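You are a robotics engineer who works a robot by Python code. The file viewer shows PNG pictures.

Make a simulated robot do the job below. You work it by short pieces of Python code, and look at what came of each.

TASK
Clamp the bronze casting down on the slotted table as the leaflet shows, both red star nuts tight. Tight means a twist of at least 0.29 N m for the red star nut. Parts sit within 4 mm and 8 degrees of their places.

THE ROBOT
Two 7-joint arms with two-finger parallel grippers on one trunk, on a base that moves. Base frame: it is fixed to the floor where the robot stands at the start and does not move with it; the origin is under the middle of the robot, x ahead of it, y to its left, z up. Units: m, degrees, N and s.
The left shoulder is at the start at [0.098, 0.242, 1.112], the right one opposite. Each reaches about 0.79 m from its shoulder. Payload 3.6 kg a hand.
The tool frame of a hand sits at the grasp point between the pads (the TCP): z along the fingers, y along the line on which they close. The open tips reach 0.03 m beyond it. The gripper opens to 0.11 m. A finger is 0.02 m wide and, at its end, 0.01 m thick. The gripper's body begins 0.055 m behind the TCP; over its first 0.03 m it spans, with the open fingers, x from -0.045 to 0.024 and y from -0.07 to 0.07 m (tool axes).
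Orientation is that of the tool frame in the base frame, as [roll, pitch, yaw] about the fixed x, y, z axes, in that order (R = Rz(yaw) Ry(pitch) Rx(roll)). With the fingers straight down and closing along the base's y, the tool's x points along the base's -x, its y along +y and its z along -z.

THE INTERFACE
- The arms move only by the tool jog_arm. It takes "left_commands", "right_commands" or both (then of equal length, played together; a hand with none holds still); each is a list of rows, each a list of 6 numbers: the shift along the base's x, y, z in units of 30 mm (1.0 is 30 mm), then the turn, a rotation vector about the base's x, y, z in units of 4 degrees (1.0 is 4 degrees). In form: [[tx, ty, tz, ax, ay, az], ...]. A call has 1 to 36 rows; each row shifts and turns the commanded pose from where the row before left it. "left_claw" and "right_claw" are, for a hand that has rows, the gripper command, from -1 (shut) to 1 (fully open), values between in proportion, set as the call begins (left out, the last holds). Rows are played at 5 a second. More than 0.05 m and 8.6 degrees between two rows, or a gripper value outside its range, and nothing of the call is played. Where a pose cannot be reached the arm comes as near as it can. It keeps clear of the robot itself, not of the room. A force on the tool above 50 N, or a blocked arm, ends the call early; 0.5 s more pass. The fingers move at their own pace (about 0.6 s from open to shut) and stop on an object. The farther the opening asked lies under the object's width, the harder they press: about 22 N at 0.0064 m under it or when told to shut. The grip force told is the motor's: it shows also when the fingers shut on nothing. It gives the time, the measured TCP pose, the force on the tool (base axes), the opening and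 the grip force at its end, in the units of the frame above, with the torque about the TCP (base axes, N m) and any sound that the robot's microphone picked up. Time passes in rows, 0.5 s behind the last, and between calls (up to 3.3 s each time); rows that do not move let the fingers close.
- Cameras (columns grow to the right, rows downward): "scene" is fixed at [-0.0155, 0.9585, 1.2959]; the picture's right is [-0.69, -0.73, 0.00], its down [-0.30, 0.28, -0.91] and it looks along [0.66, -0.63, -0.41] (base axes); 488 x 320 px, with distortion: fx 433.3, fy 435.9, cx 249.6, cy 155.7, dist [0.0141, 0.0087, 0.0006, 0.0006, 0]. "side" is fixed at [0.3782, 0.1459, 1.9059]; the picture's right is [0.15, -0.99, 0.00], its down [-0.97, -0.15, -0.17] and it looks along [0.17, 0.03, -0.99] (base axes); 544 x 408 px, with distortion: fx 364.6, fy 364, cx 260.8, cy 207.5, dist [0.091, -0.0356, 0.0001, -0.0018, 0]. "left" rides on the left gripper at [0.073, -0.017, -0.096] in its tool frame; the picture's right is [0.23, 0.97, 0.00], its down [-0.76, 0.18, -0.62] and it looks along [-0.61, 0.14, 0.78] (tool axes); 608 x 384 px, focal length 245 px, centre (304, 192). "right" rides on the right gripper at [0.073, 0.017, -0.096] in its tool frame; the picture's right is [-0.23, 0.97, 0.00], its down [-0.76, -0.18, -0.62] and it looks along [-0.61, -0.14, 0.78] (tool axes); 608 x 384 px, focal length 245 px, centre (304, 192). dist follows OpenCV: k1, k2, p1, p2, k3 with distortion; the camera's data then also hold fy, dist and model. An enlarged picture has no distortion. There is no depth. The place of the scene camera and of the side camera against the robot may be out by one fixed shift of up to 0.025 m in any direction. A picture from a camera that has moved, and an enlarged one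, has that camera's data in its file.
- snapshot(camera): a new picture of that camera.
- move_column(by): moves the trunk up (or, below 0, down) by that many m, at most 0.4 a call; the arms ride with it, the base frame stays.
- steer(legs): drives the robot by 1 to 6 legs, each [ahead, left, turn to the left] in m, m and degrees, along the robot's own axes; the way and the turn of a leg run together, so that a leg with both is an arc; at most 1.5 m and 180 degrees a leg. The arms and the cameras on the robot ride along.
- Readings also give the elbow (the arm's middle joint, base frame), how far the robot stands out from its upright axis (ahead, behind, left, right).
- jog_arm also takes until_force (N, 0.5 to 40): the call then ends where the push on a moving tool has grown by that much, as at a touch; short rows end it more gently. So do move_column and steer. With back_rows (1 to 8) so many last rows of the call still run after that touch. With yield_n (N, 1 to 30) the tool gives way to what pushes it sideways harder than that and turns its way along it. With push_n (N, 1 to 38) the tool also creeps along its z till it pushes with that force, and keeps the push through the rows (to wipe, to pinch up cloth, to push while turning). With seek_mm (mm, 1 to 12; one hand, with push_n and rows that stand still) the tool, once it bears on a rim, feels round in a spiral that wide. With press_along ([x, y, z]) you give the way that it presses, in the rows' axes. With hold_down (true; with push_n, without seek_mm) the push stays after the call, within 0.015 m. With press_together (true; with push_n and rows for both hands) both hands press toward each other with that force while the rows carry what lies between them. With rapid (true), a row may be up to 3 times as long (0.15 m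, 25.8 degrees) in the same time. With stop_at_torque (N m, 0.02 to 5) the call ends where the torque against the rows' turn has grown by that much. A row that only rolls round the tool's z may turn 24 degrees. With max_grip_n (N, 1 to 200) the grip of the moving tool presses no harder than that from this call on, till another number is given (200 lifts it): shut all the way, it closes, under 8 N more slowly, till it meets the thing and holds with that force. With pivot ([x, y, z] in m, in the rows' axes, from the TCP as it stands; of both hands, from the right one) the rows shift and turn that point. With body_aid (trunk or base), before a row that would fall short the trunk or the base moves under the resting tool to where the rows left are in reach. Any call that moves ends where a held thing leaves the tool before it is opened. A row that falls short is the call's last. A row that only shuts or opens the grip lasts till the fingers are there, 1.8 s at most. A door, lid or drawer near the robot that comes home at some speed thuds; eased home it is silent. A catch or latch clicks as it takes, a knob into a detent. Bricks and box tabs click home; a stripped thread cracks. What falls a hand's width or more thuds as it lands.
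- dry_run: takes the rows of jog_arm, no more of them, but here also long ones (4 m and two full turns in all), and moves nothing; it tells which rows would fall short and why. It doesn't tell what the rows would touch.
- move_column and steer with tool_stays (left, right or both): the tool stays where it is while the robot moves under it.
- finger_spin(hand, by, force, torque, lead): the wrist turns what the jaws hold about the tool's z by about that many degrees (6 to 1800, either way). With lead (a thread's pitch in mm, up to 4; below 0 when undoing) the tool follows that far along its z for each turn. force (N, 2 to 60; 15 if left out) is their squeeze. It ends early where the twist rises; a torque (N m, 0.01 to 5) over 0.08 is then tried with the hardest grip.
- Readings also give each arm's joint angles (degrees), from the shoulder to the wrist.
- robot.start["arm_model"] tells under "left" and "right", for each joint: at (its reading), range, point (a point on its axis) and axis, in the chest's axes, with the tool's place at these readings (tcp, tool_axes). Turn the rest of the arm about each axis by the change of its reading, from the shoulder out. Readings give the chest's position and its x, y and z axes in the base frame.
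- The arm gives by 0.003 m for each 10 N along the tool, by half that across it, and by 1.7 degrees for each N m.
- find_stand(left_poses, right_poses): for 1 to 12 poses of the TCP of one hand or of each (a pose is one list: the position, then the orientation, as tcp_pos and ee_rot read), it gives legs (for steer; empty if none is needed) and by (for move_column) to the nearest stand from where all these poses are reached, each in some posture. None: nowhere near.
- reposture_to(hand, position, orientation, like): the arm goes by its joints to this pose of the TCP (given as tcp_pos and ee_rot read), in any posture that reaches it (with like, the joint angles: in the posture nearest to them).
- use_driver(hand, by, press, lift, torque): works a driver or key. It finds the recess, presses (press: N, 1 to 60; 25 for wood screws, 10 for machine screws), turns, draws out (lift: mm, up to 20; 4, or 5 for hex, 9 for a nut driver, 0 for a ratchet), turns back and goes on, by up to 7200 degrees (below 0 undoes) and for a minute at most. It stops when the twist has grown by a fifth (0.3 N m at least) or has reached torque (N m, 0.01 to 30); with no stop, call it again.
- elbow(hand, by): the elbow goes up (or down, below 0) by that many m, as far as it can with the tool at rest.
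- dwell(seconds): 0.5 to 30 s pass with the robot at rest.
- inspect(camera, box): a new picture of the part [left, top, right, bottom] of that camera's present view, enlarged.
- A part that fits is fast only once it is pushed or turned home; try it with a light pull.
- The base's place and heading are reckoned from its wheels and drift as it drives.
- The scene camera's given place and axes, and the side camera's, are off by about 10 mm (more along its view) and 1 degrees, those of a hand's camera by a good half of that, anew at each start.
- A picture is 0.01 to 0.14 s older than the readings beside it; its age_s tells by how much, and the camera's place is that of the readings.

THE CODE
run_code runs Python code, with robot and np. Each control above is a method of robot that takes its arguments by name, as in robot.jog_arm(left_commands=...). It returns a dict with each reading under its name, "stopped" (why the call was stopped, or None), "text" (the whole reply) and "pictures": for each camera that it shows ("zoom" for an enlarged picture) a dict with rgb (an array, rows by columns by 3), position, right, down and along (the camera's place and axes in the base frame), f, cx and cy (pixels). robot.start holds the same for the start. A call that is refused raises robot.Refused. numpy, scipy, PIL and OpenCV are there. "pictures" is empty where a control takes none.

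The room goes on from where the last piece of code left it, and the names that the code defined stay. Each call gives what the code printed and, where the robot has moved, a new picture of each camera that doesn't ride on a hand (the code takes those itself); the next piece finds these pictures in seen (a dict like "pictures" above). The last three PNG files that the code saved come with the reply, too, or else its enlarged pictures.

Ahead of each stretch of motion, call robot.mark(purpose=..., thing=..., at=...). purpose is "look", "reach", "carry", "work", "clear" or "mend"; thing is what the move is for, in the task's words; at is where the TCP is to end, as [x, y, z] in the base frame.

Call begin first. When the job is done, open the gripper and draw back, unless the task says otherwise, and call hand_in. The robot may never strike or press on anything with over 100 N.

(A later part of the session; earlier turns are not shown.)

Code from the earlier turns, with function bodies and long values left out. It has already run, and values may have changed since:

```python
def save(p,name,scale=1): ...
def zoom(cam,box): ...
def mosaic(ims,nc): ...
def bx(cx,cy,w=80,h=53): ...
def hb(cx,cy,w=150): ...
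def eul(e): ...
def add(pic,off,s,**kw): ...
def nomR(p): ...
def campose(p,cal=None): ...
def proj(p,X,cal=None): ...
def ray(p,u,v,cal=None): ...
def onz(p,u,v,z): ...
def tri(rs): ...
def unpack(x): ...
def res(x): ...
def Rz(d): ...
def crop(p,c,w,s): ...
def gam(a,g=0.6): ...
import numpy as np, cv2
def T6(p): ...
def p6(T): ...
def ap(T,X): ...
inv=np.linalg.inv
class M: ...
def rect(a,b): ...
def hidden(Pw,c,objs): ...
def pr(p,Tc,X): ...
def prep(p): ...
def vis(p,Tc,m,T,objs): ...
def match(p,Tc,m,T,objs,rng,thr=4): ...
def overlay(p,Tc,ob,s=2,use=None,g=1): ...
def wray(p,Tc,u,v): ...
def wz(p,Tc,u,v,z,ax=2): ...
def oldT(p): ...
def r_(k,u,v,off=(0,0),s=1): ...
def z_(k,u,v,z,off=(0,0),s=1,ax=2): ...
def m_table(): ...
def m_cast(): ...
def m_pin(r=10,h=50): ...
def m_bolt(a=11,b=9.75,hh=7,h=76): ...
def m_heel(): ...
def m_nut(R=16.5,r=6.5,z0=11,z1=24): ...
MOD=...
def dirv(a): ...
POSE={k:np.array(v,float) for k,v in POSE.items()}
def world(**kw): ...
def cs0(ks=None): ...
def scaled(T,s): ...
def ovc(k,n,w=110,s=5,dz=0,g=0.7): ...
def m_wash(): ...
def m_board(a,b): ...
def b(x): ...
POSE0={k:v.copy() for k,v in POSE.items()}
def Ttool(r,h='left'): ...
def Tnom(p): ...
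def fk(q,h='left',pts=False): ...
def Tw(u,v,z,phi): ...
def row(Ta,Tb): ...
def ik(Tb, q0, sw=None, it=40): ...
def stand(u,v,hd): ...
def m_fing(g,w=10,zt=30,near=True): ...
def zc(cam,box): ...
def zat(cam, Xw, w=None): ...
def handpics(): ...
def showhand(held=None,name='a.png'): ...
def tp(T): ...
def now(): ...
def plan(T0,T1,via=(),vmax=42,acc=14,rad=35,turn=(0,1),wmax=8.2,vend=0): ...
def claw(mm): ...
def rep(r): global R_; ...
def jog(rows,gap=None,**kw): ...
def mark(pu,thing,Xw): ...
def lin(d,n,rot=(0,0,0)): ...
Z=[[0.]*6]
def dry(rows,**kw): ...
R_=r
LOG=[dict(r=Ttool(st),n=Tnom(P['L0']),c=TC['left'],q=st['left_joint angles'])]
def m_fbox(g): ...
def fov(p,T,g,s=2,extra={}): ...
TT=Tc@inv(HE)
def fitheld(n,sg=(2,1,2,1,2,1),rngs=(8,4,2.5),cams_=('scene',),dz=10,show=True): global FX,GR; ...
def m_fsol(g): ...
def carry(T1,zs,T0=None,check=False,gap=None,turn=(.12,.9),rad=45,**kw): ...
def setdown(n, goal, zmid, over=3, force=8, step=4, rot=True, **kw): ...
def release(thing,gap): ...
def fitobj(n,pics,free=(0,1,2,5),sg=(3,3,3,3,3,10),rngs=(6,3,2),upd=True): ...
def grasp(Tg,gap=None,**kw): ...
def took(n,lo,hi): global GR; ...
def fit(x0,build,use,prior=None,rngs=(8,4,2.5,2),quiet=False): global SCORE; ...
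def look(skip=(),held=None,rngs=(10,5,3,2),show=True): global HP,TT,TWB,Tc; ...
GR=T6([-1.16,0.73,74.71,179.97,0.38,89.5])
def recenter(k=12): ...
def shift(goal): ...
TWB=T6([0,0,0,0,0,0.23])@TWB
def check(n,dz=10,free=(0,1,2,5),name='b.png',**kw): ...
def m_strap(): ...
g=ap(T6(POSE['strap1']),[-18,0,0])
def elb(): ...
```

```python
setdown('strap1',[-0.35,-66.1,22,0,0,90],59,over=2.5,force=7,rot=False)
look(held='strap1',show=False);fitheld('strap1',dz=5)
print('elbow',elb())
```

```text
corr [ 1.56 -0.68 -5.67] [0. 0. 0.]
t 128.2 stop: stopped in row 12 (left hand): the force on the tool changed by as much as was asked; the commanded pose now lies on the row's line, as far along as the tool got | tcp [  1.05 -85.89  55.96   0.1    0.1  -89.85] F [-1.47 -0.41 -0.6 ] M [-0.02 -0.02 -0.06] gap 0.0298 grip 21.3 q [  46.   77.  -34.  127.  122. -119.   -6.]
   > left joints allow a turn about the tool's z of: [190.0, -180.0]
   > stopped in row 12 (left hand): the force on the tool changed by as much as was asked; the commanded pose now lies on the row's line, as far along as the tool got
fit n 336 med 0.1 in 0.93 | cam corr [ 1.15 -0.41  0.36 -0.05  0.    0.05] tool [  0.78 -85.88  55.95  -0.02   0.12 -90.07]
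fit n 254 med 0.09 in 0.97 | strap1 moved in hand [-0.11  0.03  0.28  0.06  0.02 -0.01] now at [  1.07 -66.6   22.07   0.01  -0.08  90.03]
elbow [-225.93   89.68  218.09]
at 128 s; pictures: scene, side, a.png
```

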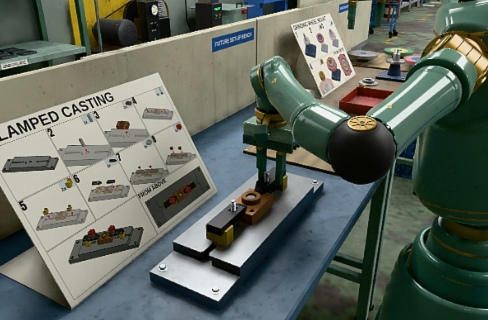

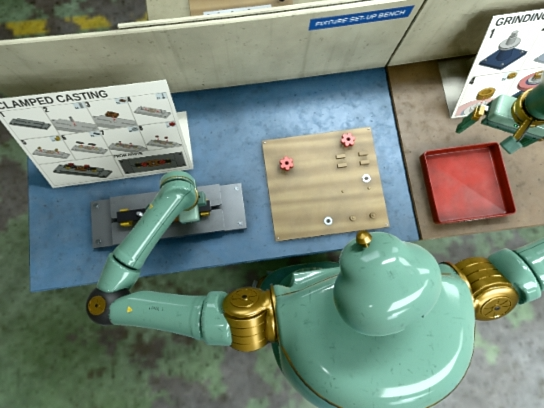

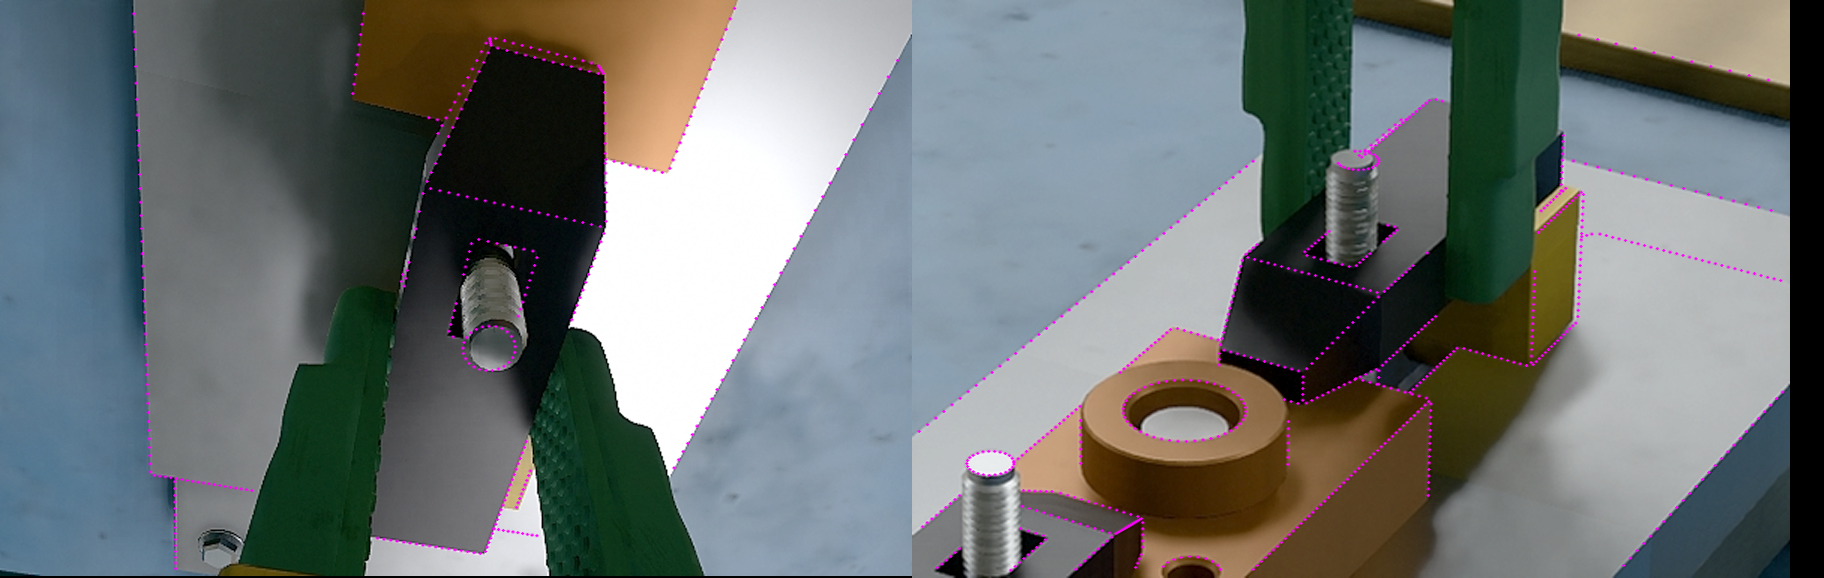

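```python
POSE['strap1']=np.array([1.0,-66.6,22,0,0,90.])
release('second strap',42)
mark('reach','washer',(-79.6,-470.5,0.5))
carry(Tw(-79.6,-470.5,20,-60),130,turn=(.2,.9))
print('elbow',elb())
look()
fitobj('w1',HP,free=(0,1))
check('strap1',10)
```

```text
t 128.8 stop: None | tcp [ -0.41 -87.41  54.69   0.1    0.1  -89.85] F [-1.2   0.55 -0.5 ] M [ 0.03 -0.01  0.01] gap 0.0418 grip 0.1 q [  46.   77.  -34.  127.  122. -119.   -6.]
   > left_mean force: [-0.78, 0.37, -0.42]
   > left joints allow a turn about the tool's z of: [190.0, -180.0]
17 rows: every row is in reach
t 132.5 stop: None | tcp [ -80.22 -472.6    18.39   -0.31   -0.06  -60.05] F [ 0.8  -0.12  1.1 ] M [0.03 0.02 0.01] gap 0.0418 grip 0.0 q [  84.    8.  -89.  122.  115. -122.   94.]
   > left joints allow a turn about the tool's z of: [290.0, -10.0]
elbow [   2.17 -197.76  174.89]
fit n 441 med 0.47 in 0.84 | cam corr [ 0.05  0.6   1.21 -0.04 -0.07  0.04] tool [ -81.75 -472.53   19.85   -0.34    0.07  -60.47]
fit n 228 med 0.48 in 0.88 | w1 [ -79.57 -470.52  -30.      0.      0.     -0.  ]
fit n 534 med 0.12 in 0.95 | strap1 [  1.14 -66.93  22.02   0.     0.    89.99]
at 133 s; pictures: scene, side, a.png, b.png
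```

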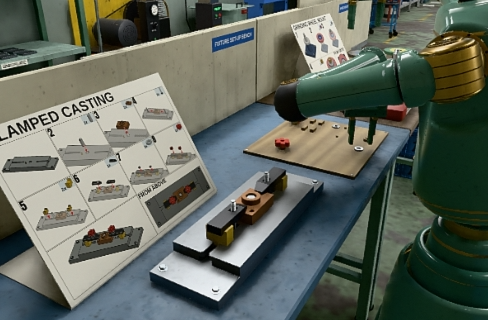

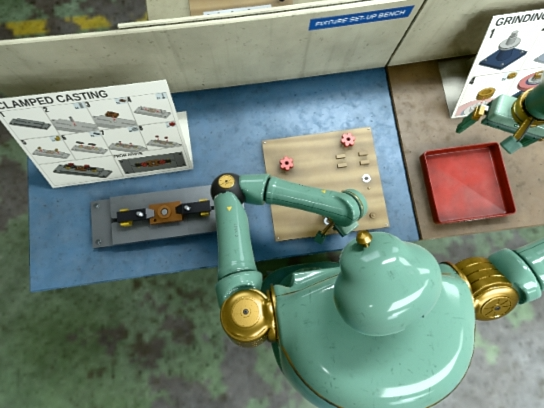

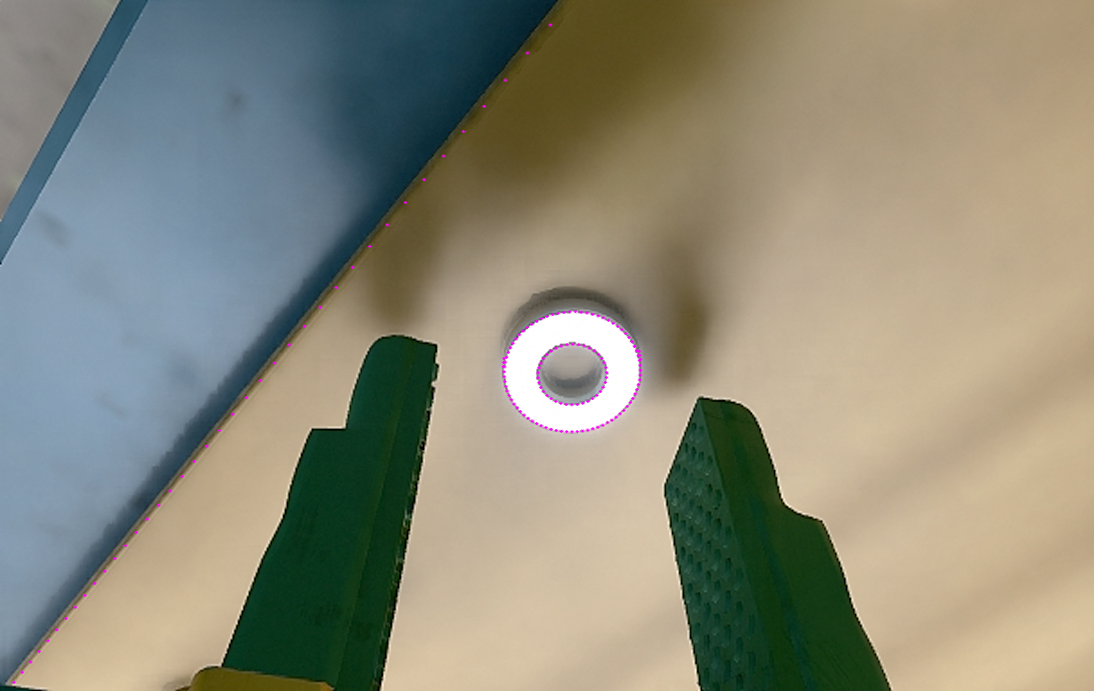

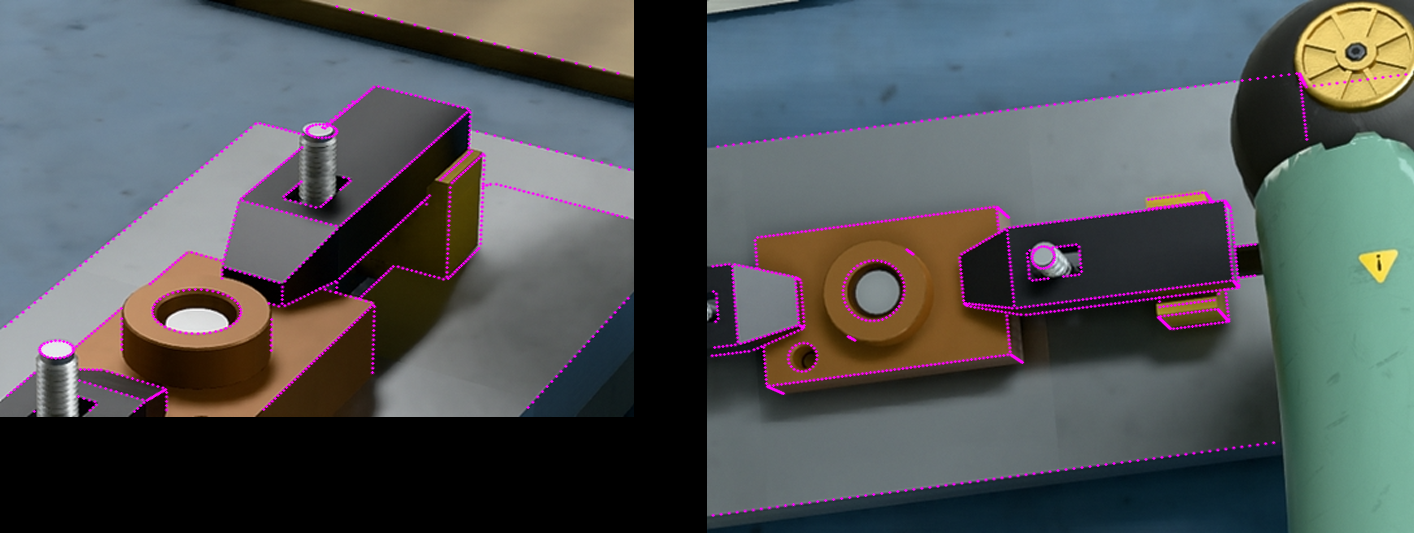

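```python
for n in('boltA','boltB'): check(n,70,(0,1))
check('heel2',15,(0,1,5))
d=np.array([-79.9,-470.8,8])-TT[:3,3]
jog(lin(d,3,(0.3,0,0))+lin([0,0,-5],1)+lin([0,0,-5],3)+lin([0,0,0.4],1),gap=36,until_force=3,back_rows=1)
look()
p=zat('scene',TT[:3,3]-[0,0,20]); save(fov(p,TT,R_['left_finger_gap']*1000,3,{'w':(MOD['w1'],T6(POSE['w1']))}),'b.png')
```

```text
fit n 57 med 0.17 in 0.82 | boltA [  0.78  65.77 -19.93   0.     0.    90.  ]
fit n 52 med 0.27 in 0.79 | boltB [  1.2  -66.76 -20.06   0.     0.    90.  ]
fit n 229 med 0.28 in 0.82 | heel2 [   0.59 -111.96   -0.08    0.      0.      0.22]
t 135.0 stop: None | tcp [ -78.71 -470.19    1.56    0.35    0.2   -60.05] F [-0.27 -0.23  1.  ] M [ 0.01 -0.01  0.01] gap 0.0358 grip 0.0 q [  82.    8.  -90.  121.  113. -122.   93.]
   > left joints allow a turn about the tool's z of: [280.0, -20.0]
   > a touch in row 6; it went on from row 8
fit n 378 med 0.46 in 0.8 | cam corr [-0.29  0.95  1.15 -0.02 -0.07  0.12] tool [ -80.41 -469.52    3.24    0.25    0.28  -60.42]
at 135 s; pictures: scene, side, a.png, b.png
```

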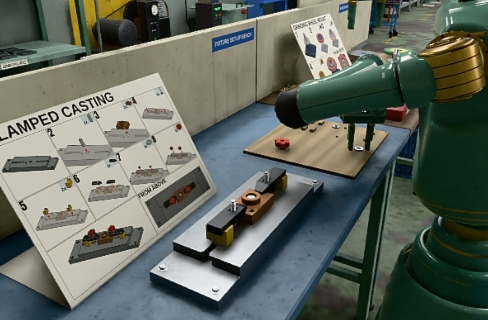

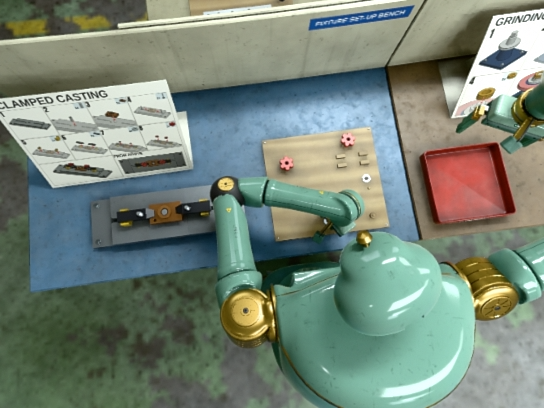

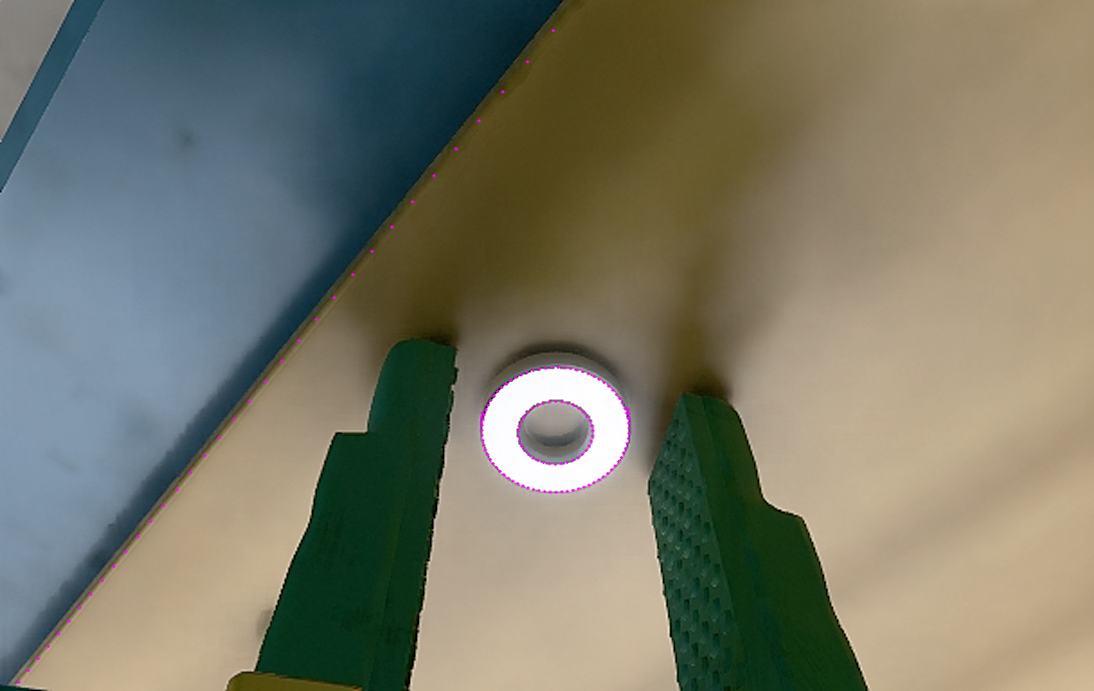

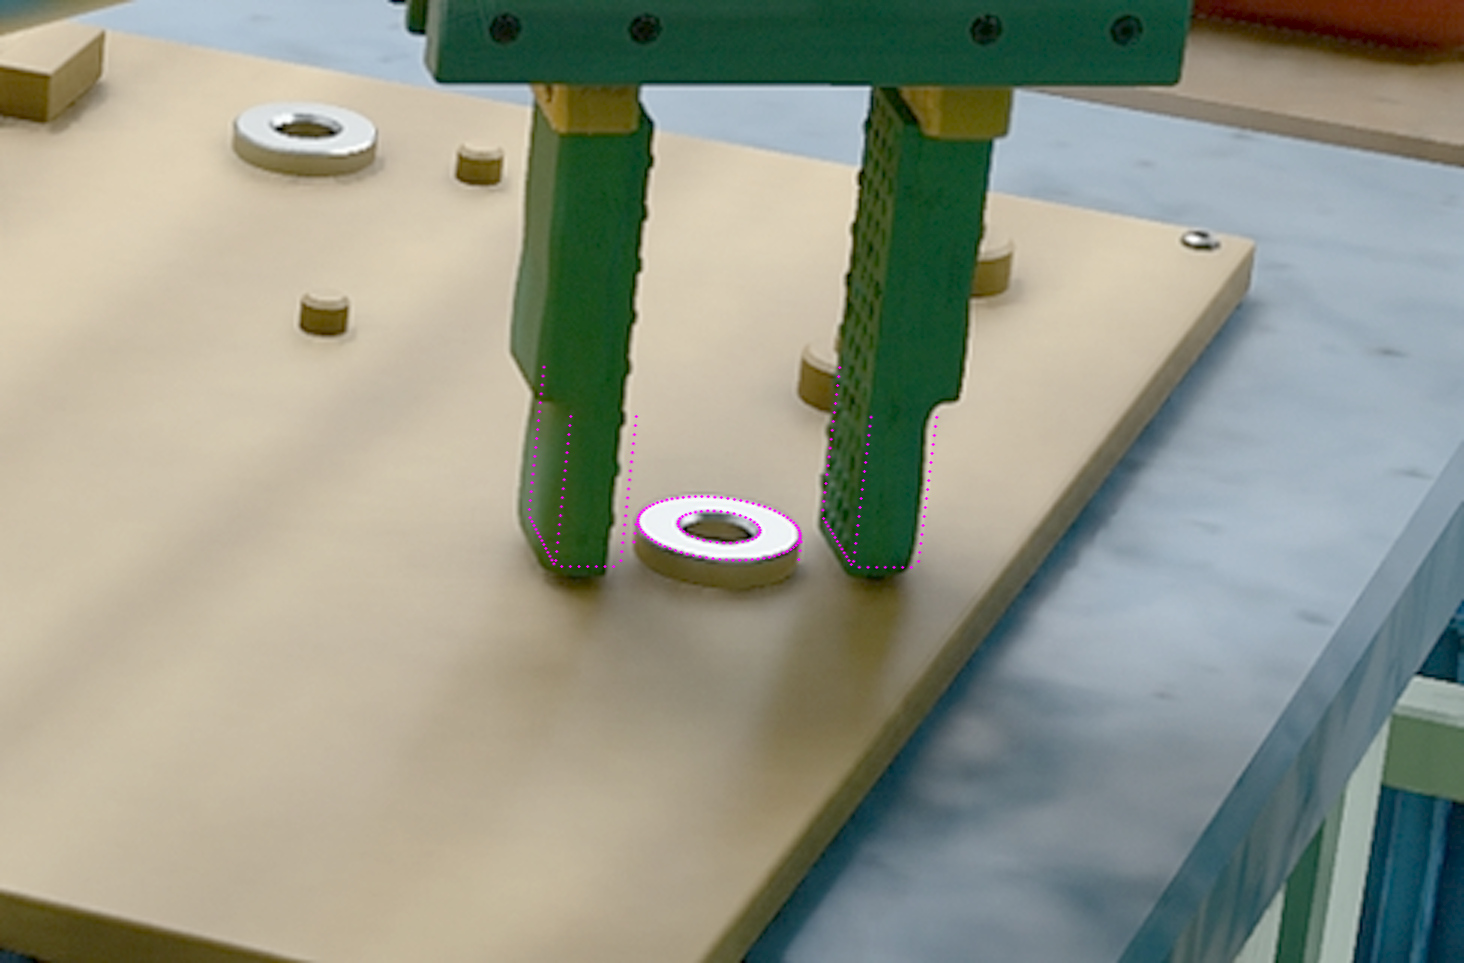

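```python
jog(lin([0,0,-1.2],1))
jog(Z,left_claw=-1)
took('w1',22,26.5)
p=zat('scene',TT[:3,3]-[0,0,20]); save(fov(p,TT,R_['left_finger_gap']*1000,3,{'w':(MOD['w1'],T6(POSE['w1']))})[250:750,400:1100],'b.png')
mark('carry','washer',(0.8,65.8,68.5))
carry(T6([0.8,65.8,63,0,0,0])@inv(GR),120)
look(held='w1',show=False);fitheld('w1',sg=(2,1,2,1,5,.01),dz=-5)
```

```text
t 135.4 stop: None | tcp [ -79.3  -468.98    1.06    0.31    0.06  -60.05] F [ 0.3  -1.13  1.2 ] M [-0.04  0.    0.  ] gap 0.0358 grip 0.0 q [  81.    8.  -90.  121.  112. -121.   93.]
   > left joints allow a turn about the tool's z of: [280.0, -20.0]
t 135.9 stop: None | tcp [ -79.93 -469.74    1.46    0.31    0.06  -60.05] F [ 1.39 -0.6   0.6 ] M [-0.02 -0.    0.02] gap 0.0234 grip 21.7 q [  81.    9.  -90.  121.  112. -121.   93.]
   > left_mean force: [0.42, -0.07, 1.01]
   > left joints allow a turn about the tool's z of: [280.0, -20.0]
fit n 147 med 0.32 in 0.76 | cam corr [ 2.36  0.27 -0.08  0.01 -0.05  0.08] tool [ -78.69 -469.31    0.82    0.24    0.25  -60.37]
fit n 174 med 0.62 in 0.76 | w1 [ -78.36 -469.61  -30.      0.      0.     -0.  ]
GR [ -0.6    0.19  30.82 179.76   0.25 119.63]
20 rows: every row is in reach
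t 140.3 stop: None | tcp [  0.1   66.57  94.13   0.04   0.14 -60.25] F [ 0.4  0.3 -0.1] M [ 0.01  0.01 -0.02] gap 0.0234 grip 22.4 q [  74.   94.  -61.  107.  127. -109.  -12.]
   > left joints allow a turn about the tool's z of: [160.0, -180.0]
fit n 1404 med 0.13 in 0.96 | cam corr [ 2.15 -0.03 -0.49 -0.03  0.03  0.05] tool [  1.7   66.75  93.86   0.1    0.09 -60.37]
fit n 167 med 0.31 in 0.84 | w1 moved in hand [-0.33  0.31  0.05 -0.19  0.83 -0.  ] now at [ 2.5  66.37 62.98  0.67  0.09 -0.  ]
at 140 s; pictures: scene, side, b.png, a.png
```

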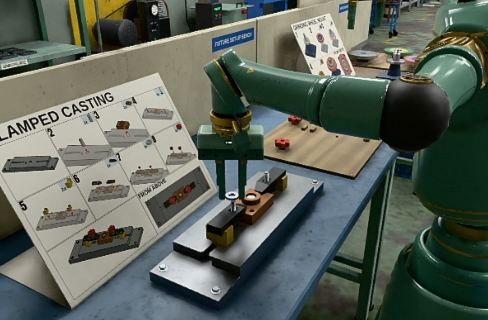

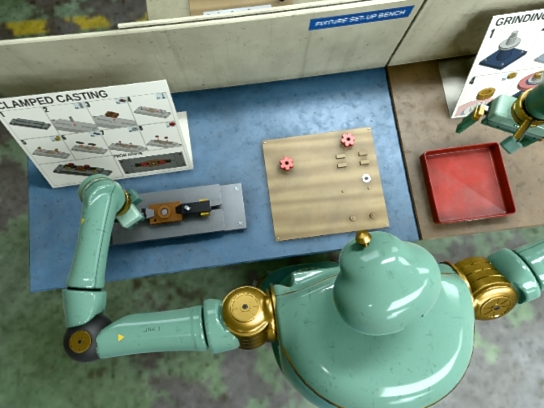

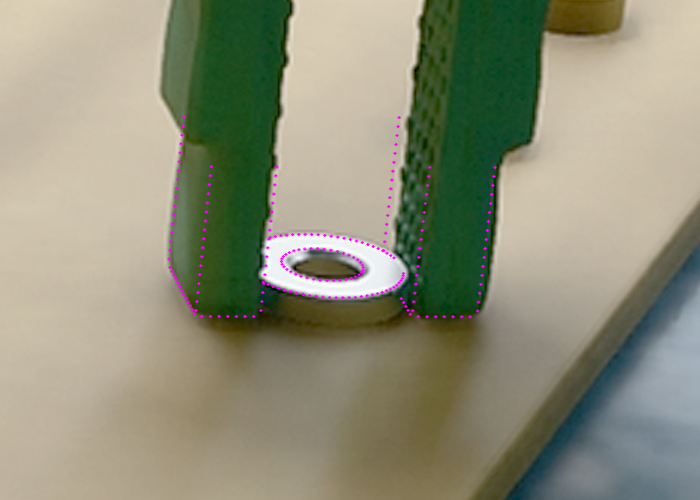

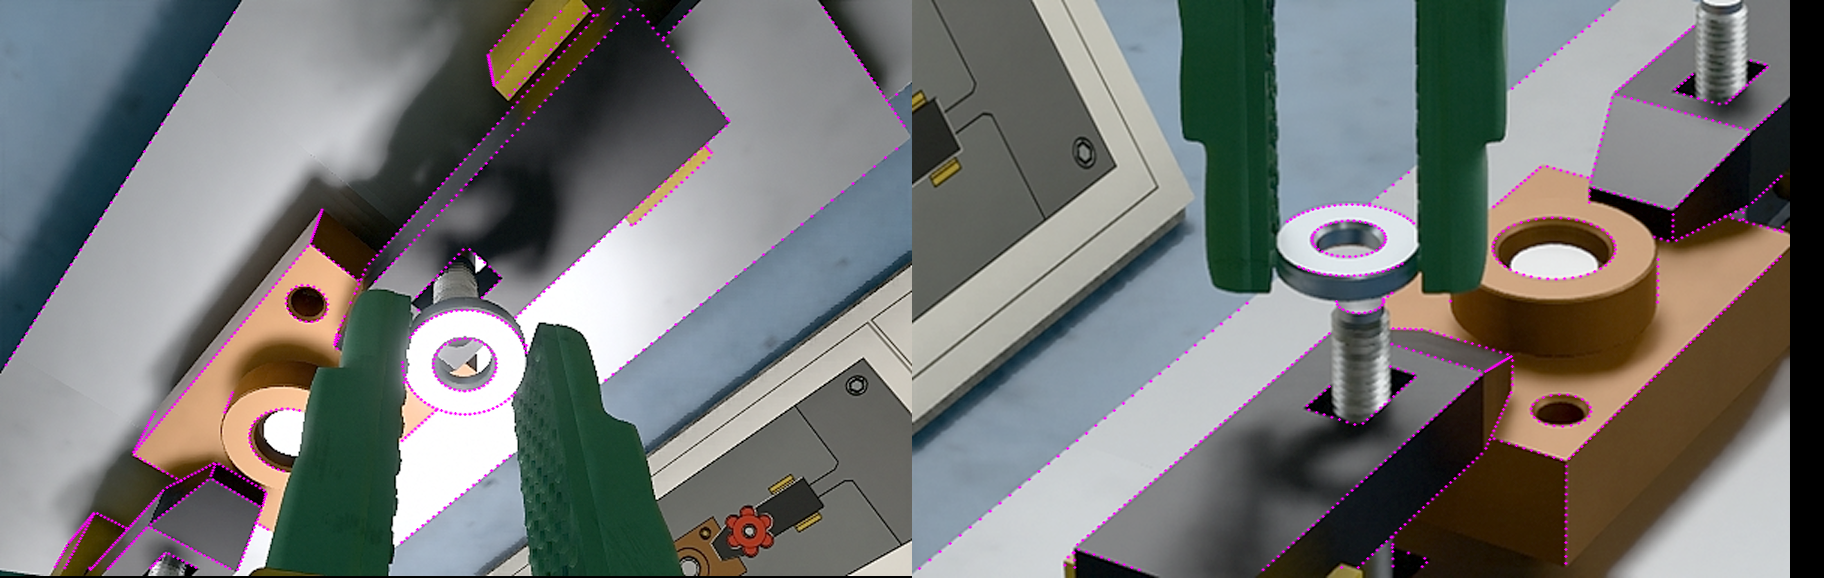

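```python
def thread_on(n,bolt,zend,zpre=57.3,force=4,over=2,tol=1.2):
    b=POSE[bolt][:2]
    jog(lin(shift([*b,zpre]),2))
    look(held=n,show=False);fitheld(n,sg=(1,1,1,1,3,.01),dz=-5)
    d=shift([*b,zend-over]); print('left to go',d)
    if np.hypot(*d[:2])>tol: return False
    k=int(np.ceil((-d[2]-2)/3.5))
    jog(lin([.7*d[0],.7*d[1],-2],1)+lin([0,0,d[2]+2],k),until_force=force)
    look(held=n,show=False);fitheld(n,sg=(1,1,1,1,3,.01),dz=0)
thread_on('w1','boltA',38)
```

```text
t 141.2 stop: None | tcp [ -1.42  66.42  87.16   0.04   0.14 -60.25] F [ 0.32 -0.71  0.6 ] M [ 0.   -0.02  0.02] gap 0.0234 grip 22.1 q [  73.   95.  -62.  107.  126. -108.  -13.]
   > left joints allow a turn about the tool's z of: [160.0, -180.0]
fit n 1294 med 0.14 in 0.96 | cam corr [ 1.23 -0.5   0.8  -0.06  0.    0.03] tool [ -0.61  65.99  89.13   0.18   0.11 -60.39]
fit n 168 med 0.27 in 0.9 | w1 moved in hand [-0.04 -0.05  0.04  0.05  0.11  0.  ] now at [ 0.14 65.6  58.21  0.83  0.21 -0.02]
left to go [  0.64   0.17 -22.21]
t 143.3 stop: stopped in row 7 (left hand): the force on the tool changed by as much as was asked; the commanded pose now lies on the row's line, as far along as the tool got | tcp [  0.88  66.88  68.51   0.09   0.05 -60.25] F [0.3  1.06 1.6 ] M [0.01 0.03 0.01] gap 0.0234 grip 21.8 q [  72.   95.  -63.  107.  123. -103.  -15.]
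   > left joints allow a turn about the tool's z of: [150.0, -190.0]
   > stopped in row 7 (left hand): the force on the tool changed by as much as was asked; the commanded pose now lies on the row's line, as far along as the tool got
fit n 1137 med 0.21 in 0.96 | cam corr [-0.02  0.16 -0.03  0.08 -0.06  0.11] tool [  0.11  66.76  68.94   0.16   0.06 -60.35]
fit n 125 med 0.45 in 0.79 | w1 moved in hand [-0.01  0.05  0.05  0.08  0.14 -0.  ] now at [ 0.91 66.4  37.96  0.89  0.3   0.02]
at 143 s; pictures: scene, side, a.png
```

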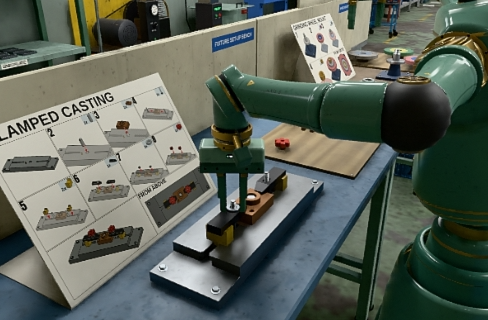

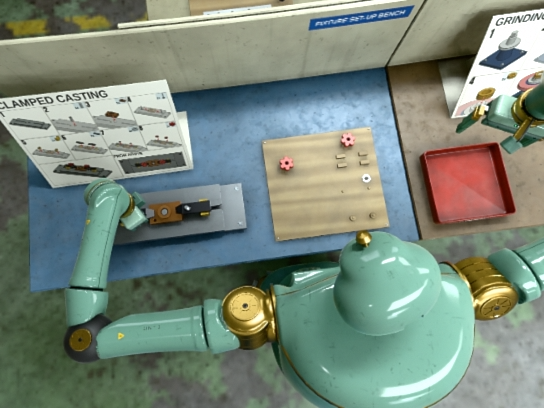

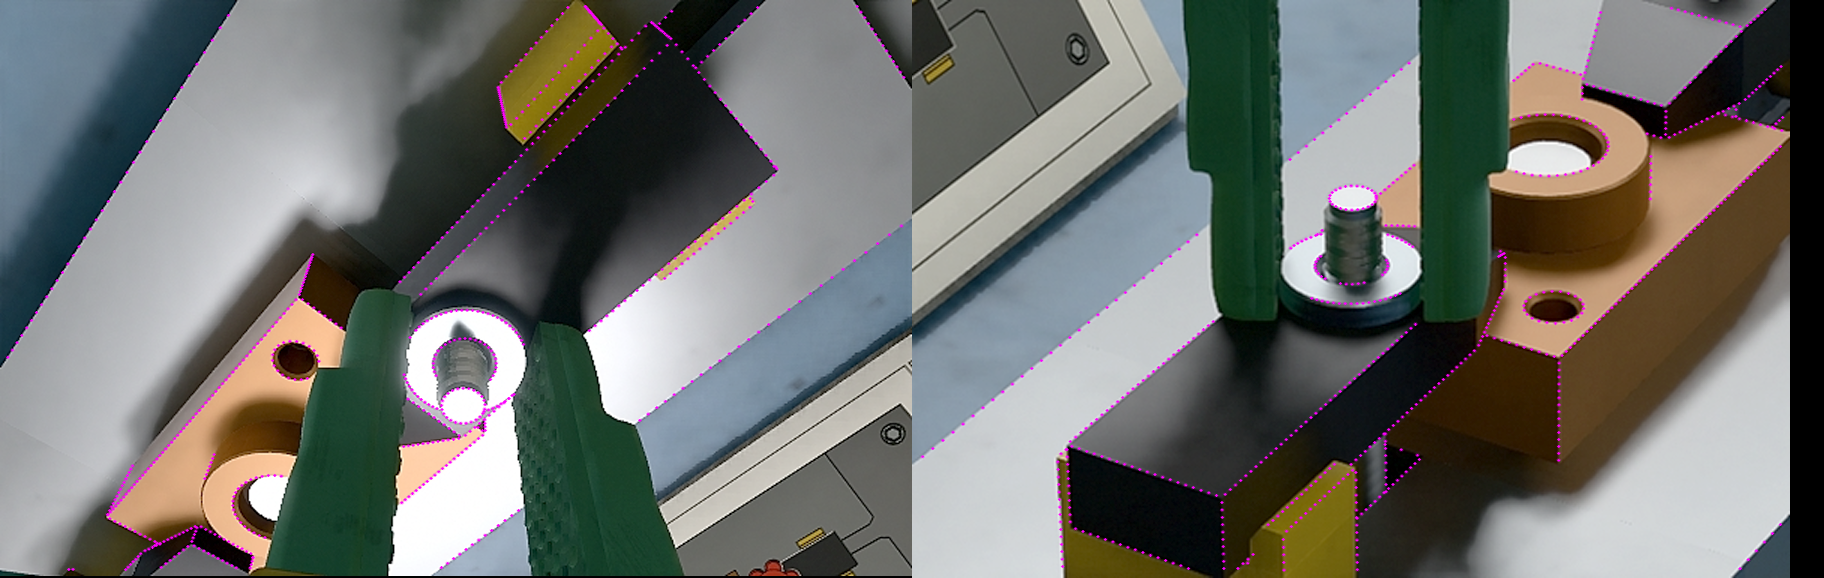

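```python
POSE['w1']=np.array([0.9,66.3,38,0,0,0.])
release('washer',36)
mark('reach','second washer',(35.5,-606.2,0.8))
carry(Tw(35.5,-606.2,18,-25),130,turn=(.2,.9))
print('elbow',elb())
look()
fitobj('w2',HP,free=(0,1))
check('w1',3,(0,1,2))
p=zat('scene',TT[:3,3]-[0,0,30]); save(fov(p,TT,R_['left_finger_gap']*1000,2,{'w':(MOD['w2'],T6(POSE['w2']))}),'c.png')
```

```text
t 143.9 stop: None | tcp [  0.74  66.84  69.34   0.04   0.14 -60.25] F [-0.36 -0.52  1.1 ] M [-0.   -0.01 -0.01] gap 0.0362 grip 0.4 q [  72.   95.  -63.  107.  123. -103.  -15.]
   > left_mean force: [-0.1, -0.05, 1.63]
   > left joints allow a turn about the tool's z of: [150.0, -190.0]
23 rows: every row is in reach
t 149.0 stop: None | tcp [  35.55 -607.27   17.04    0.1    -0.27  -24.55] F [ 0.96 -0.27 -0.8 ] M [-0.05  0.02  0.02] gap 0.0356 grip 0.1 q [  89.  -15.  -88.   73.  112. -112.  100.]
   > left joints allow a turn about the tool's z of: [280.0, -90.0]
elbow [  -7.03 -319.91  208.34]
fit n 306 med 0.47 in 0.89 | cam corr [-1.39 -0.04  1.54  0.11 -0.1  -0.15] tool [  33.92 -607.45   18.54    0.06   -0.11  -24.7 ]
fit n 230 med 0.53 in 0.85 | w2 [  35.42 -606.33  -30.      0.      0.     -0.  ]
fit n 209 med 0.61 in 0.79 | w1 [ 0.6  66.33 37.7   0.    0.    0.  ]
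at 149 s; pictures: scene, side, a.png, b.png, c.png
```

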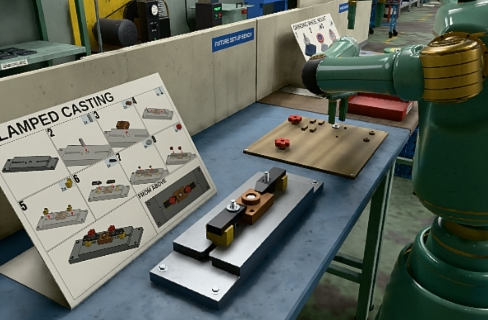

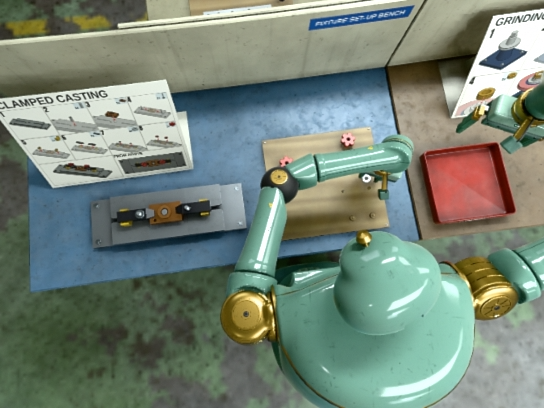

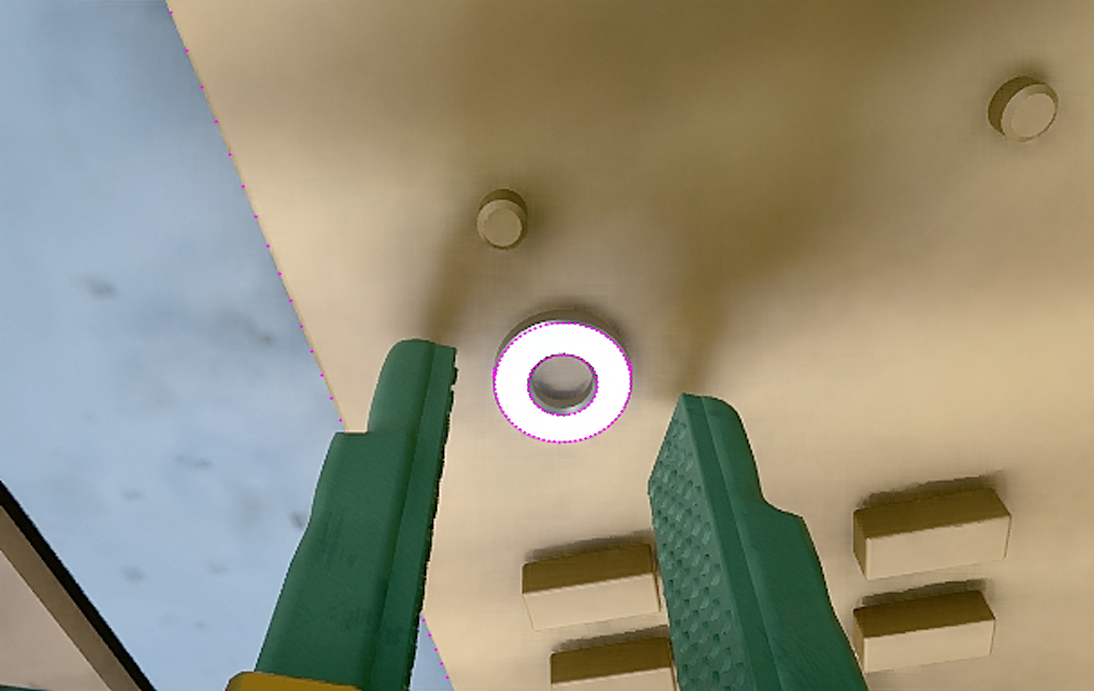

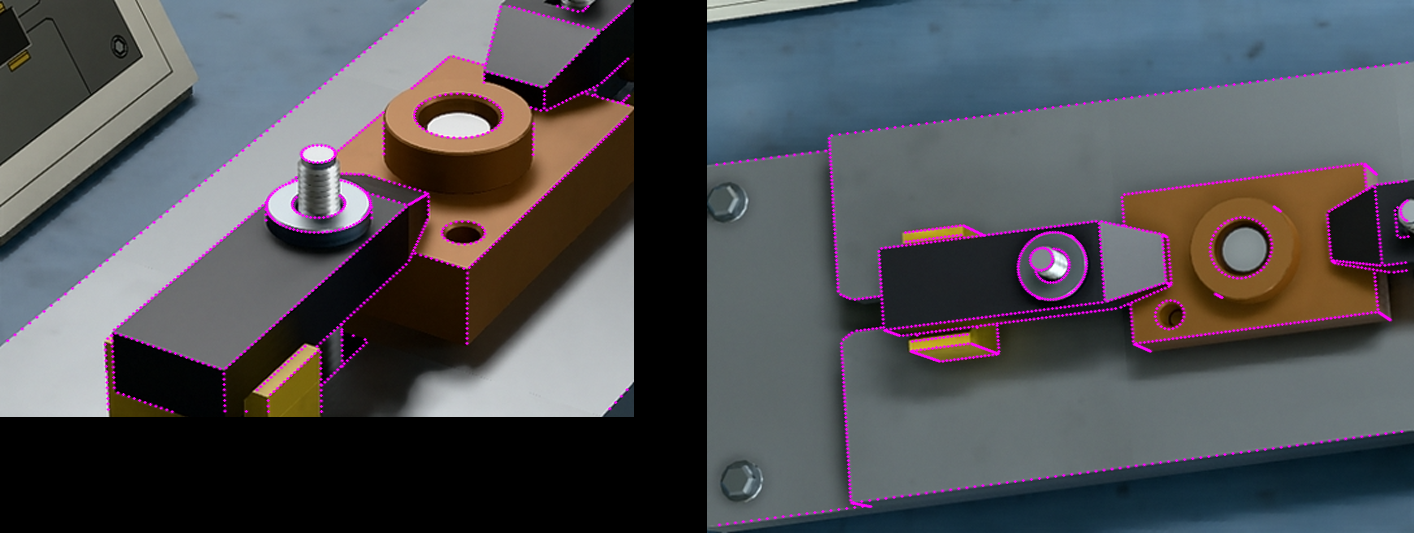

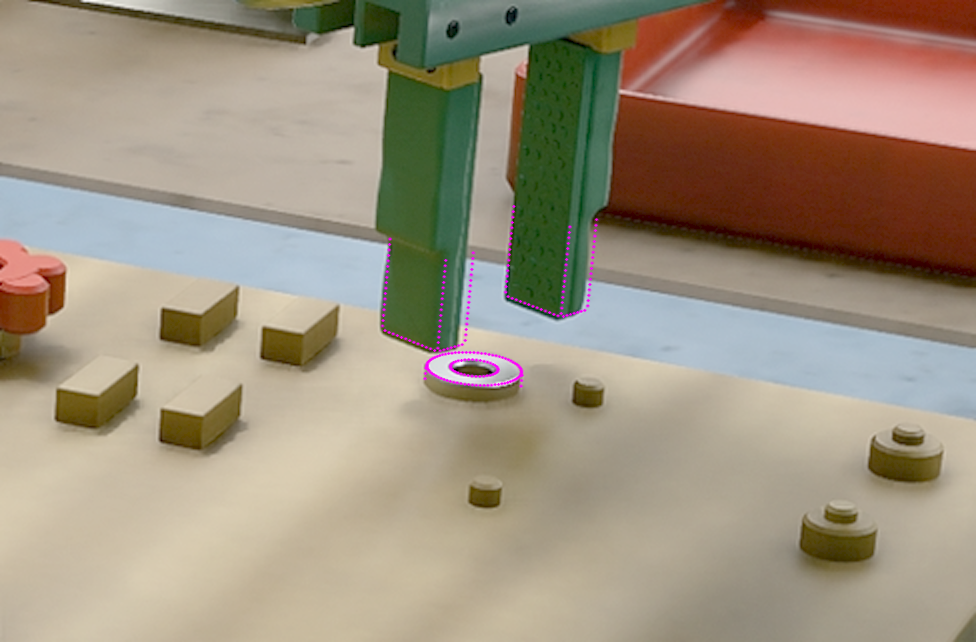

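```python
POSE['w1'][2]=38
def m_wash():
    m=M(1); m.cyl(0,0,12.1,0,4.7); m.circ((0,0,4.8),12.0); m.circ((0,0,5),6.2); return m
for n in('w1','w2'): MOD[n]=m_wash()
POSE['w2']=POSE0['w2'].copy(); LOG.pop(); look(show=False)
jog(plan(TT,Tw(35.3,-606.5,0.7,-25),vmax=8,acc=4))
look(show=False)
assert TT[2,3]<2.0
jog(Z,left_claw=-1)
took('w2',22,26.5)
mark('carry','second washer',(1.2,-66.7,68.8))
carry(T6([1.0,-66.7,63,0,0,-25])@inv(GR),120)
look(held='w2',show=False);fitheld('w2',sg=(2,1,2,1,5,.01),dz=-5)
```

```text
fit n 294 med 0.39 in 0.9 | cam corr [-0.83 -0.42  0.65  0.07 -0.   -0.1 ] tool [  34.37 -607.63   17.72    0.16   -0.18  -24.68]
t 150.3 stop: None | tcp [  37.09 -604.76    1.04    0.09   -0.04  -25.15] F [ 0.51 -0.77 -0.2 ] M [-0.01 -0.02  0.  ] gap 0.0356 grip 0.1 q [  87.  -15.  -88.   72.  110. -111.   97.]
   > left joints allow a turn about the tool's z of: [270.0, -90.0]
fit n 273 med 0.38 in 0.92 | cam corr [-1.43 -0.39  0.36  0.01  0.02 -0.  ] tool [  35.15 -605.99    1.61    0.06    0.01  -25.23]
t 150.9 stop: None | tcp [  36.6  -604.35    1.11    0.09   -0.04  -25.15] F [0.48 2.05 1.2 ] M [ 0.01  0.03 -0.01] gap 0.0238 grip 21.7 q [  87.  -15.  -88.   72.  110. -111.   97.]
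   > left_mean force: [0.19, 0.26, 1.34]
   > left joints allow a turn about the tool's z of: [270.0, -90.0]
fit n 52 med 0.11 in 1.0 | cam corr [-0.29 -0.68 -0.22 -0.02 -0.02  0.04] tool [  35.81 -605.96    1.08    0.05    0.04  -25.27]
fit n 158 med 0.22 in 0.84 | w2 [  36.45 -605.71  -30.      0.      0.     -0.  ]
GR [ -0.5    0.49  31.08 179.95   0.04 154.73]
20 rows: every row is in reach
t 155.4 stop: None | tcp [ -1.2  -65.76  93.61   0.15   0.13 -49.85] F [-0.84 -0.38  0.2 ] M [ 0.02 -0.02  0.03] gap 0.0238 grip 21.5 q [  77.   85.  -60.  126.  129. -116.   29.]
   > left joints allow a turn about the tool's z of: [200.0, -140.0]
fit n 1529 med 0.21 in 0.93 | cam corr [ 0.46  0.28  0.05 -0.01 -0.03  0.07] tool [ -1.46 -65.97  94.51   0.18   0.19 -50.15]
fit n 149 med 0.27 in 0.91 | w2 moved in hand [ 0.41 -0.17 -0.66 -0.17 -0.11 -0.  ] now at [ -1.22 -65.73  64.1    0.15   0.03 -24.87]
at 155 s; pictures: scene, side, a.png
```

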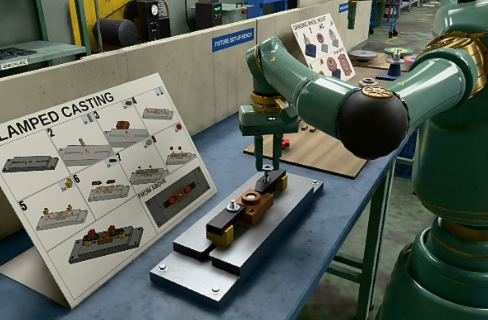

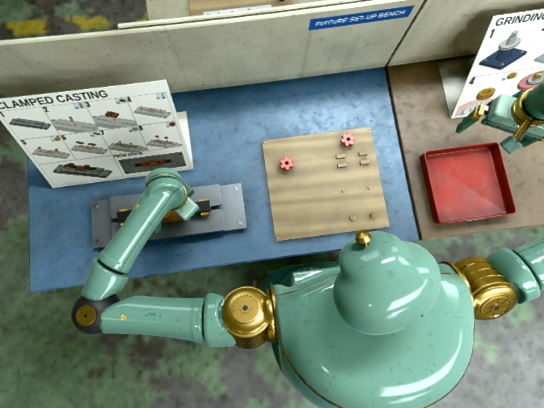

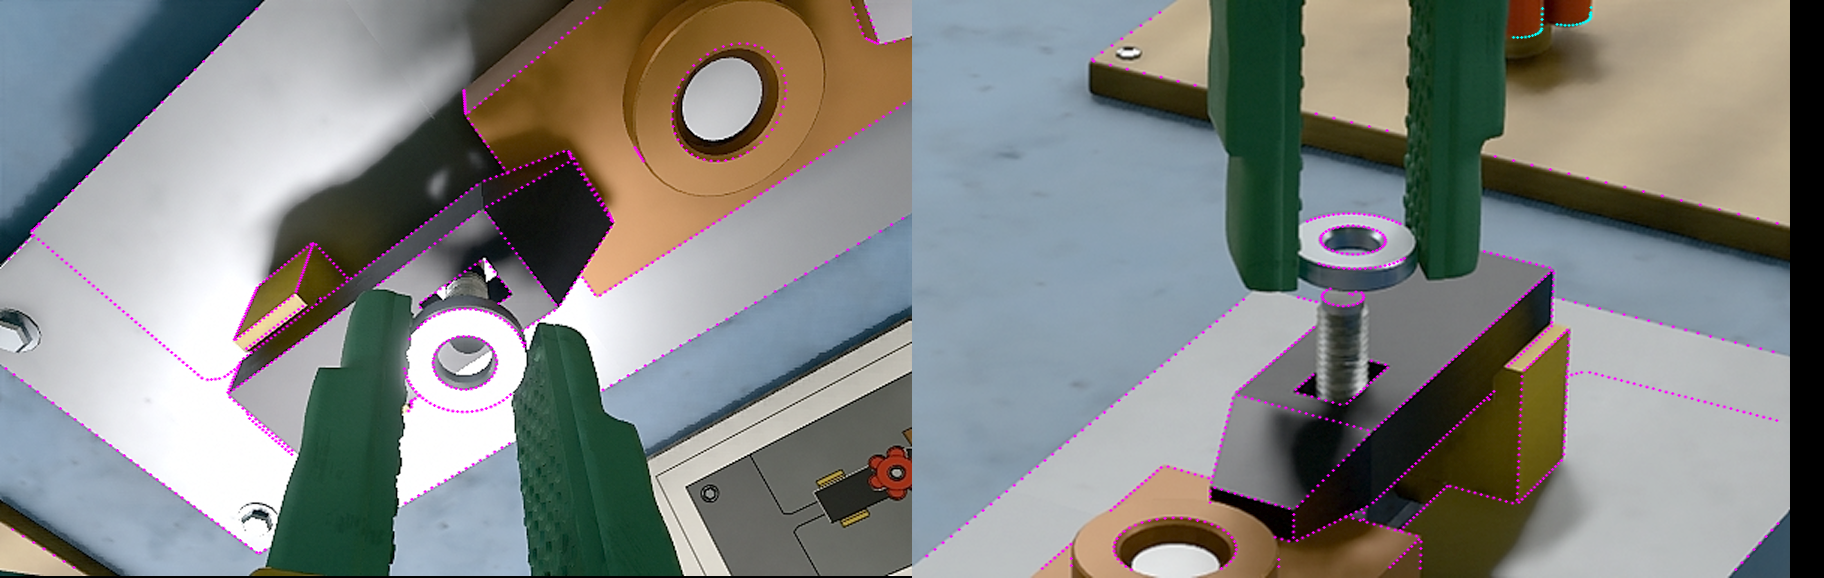

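```python
POSE['boltB'][:2]=[0.9,-66.6]
print(thread_on('w2','boltB',38,zpre=57.8,tol=1.3))
```

```text
t 156.0 stop: None | tcp [  1.44 -67.56  88.61   0.23   0.19 -50.05] F [ 0.21  0.36 -0.1 ] M [-0.01  0.   -0.01] gap 0.0238 grip 22.1 q [  76.   84.  -61.  125.  128. -116.   29.]
   > left joints allow a turn about the tool's z of: [200.0, -140.0]
fit n 1416 med 0.2 in 0.92 | cam corr [ 0.52  0.65 -0.02 -0.12 -0.08 -0.01] tool [  1.75 -67.16  88.47   0.23   0.22 -50.17]
fit n 152 med 0.26 in 0.91 | w2 moved in hand [-0.1   0.02  0.13  0.07 -0.17  0.  ] now at [  2.06 -66.98  57.93   0.05  -0.04 -24.9 ]
left to go [ -1.16   0.38 -21.93]
t 158.1 stop: stopped in row 7 (left hand): the force on the tool changed by as much as was asked; the commanded pose now lies on the row's line, as far along as the tool got | tcp [  2.03 -66.45  69.33   0.23   0.19 -49.95] F [0.44 0.81 2.4 ] M [-0.04 -0.01  0.  ] gap 0.0238 grip 21.8 q [  73.   84.  -62.  125.  123. -111.   26.]
   > left joints allow a turn about the tool's z of: [200.0, -140.0]
   > stopped in row 7 (left hand): the force on the tool changed by as much as was asked; the commanded pose now lies on the row's line, as far along as the tool got
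fit n 1254 med 0.26 in 0.92 | cam corr [-0.45  0.49  0.3   0.   -0.03 -0.1 ] tool [  0.7  -67.29  69.06   0.17   0.23 -50.15]
fit n 113 med 0.38 in 0.91 | w2 moved in hand [-0.14  0.03  0.35  0.21 -1.12  0.  ] now at [  1.2  -67.39  38.16  -0.67  -0.98 -24.87]
None
at 158 s; pictures: scene, side, a.png
```

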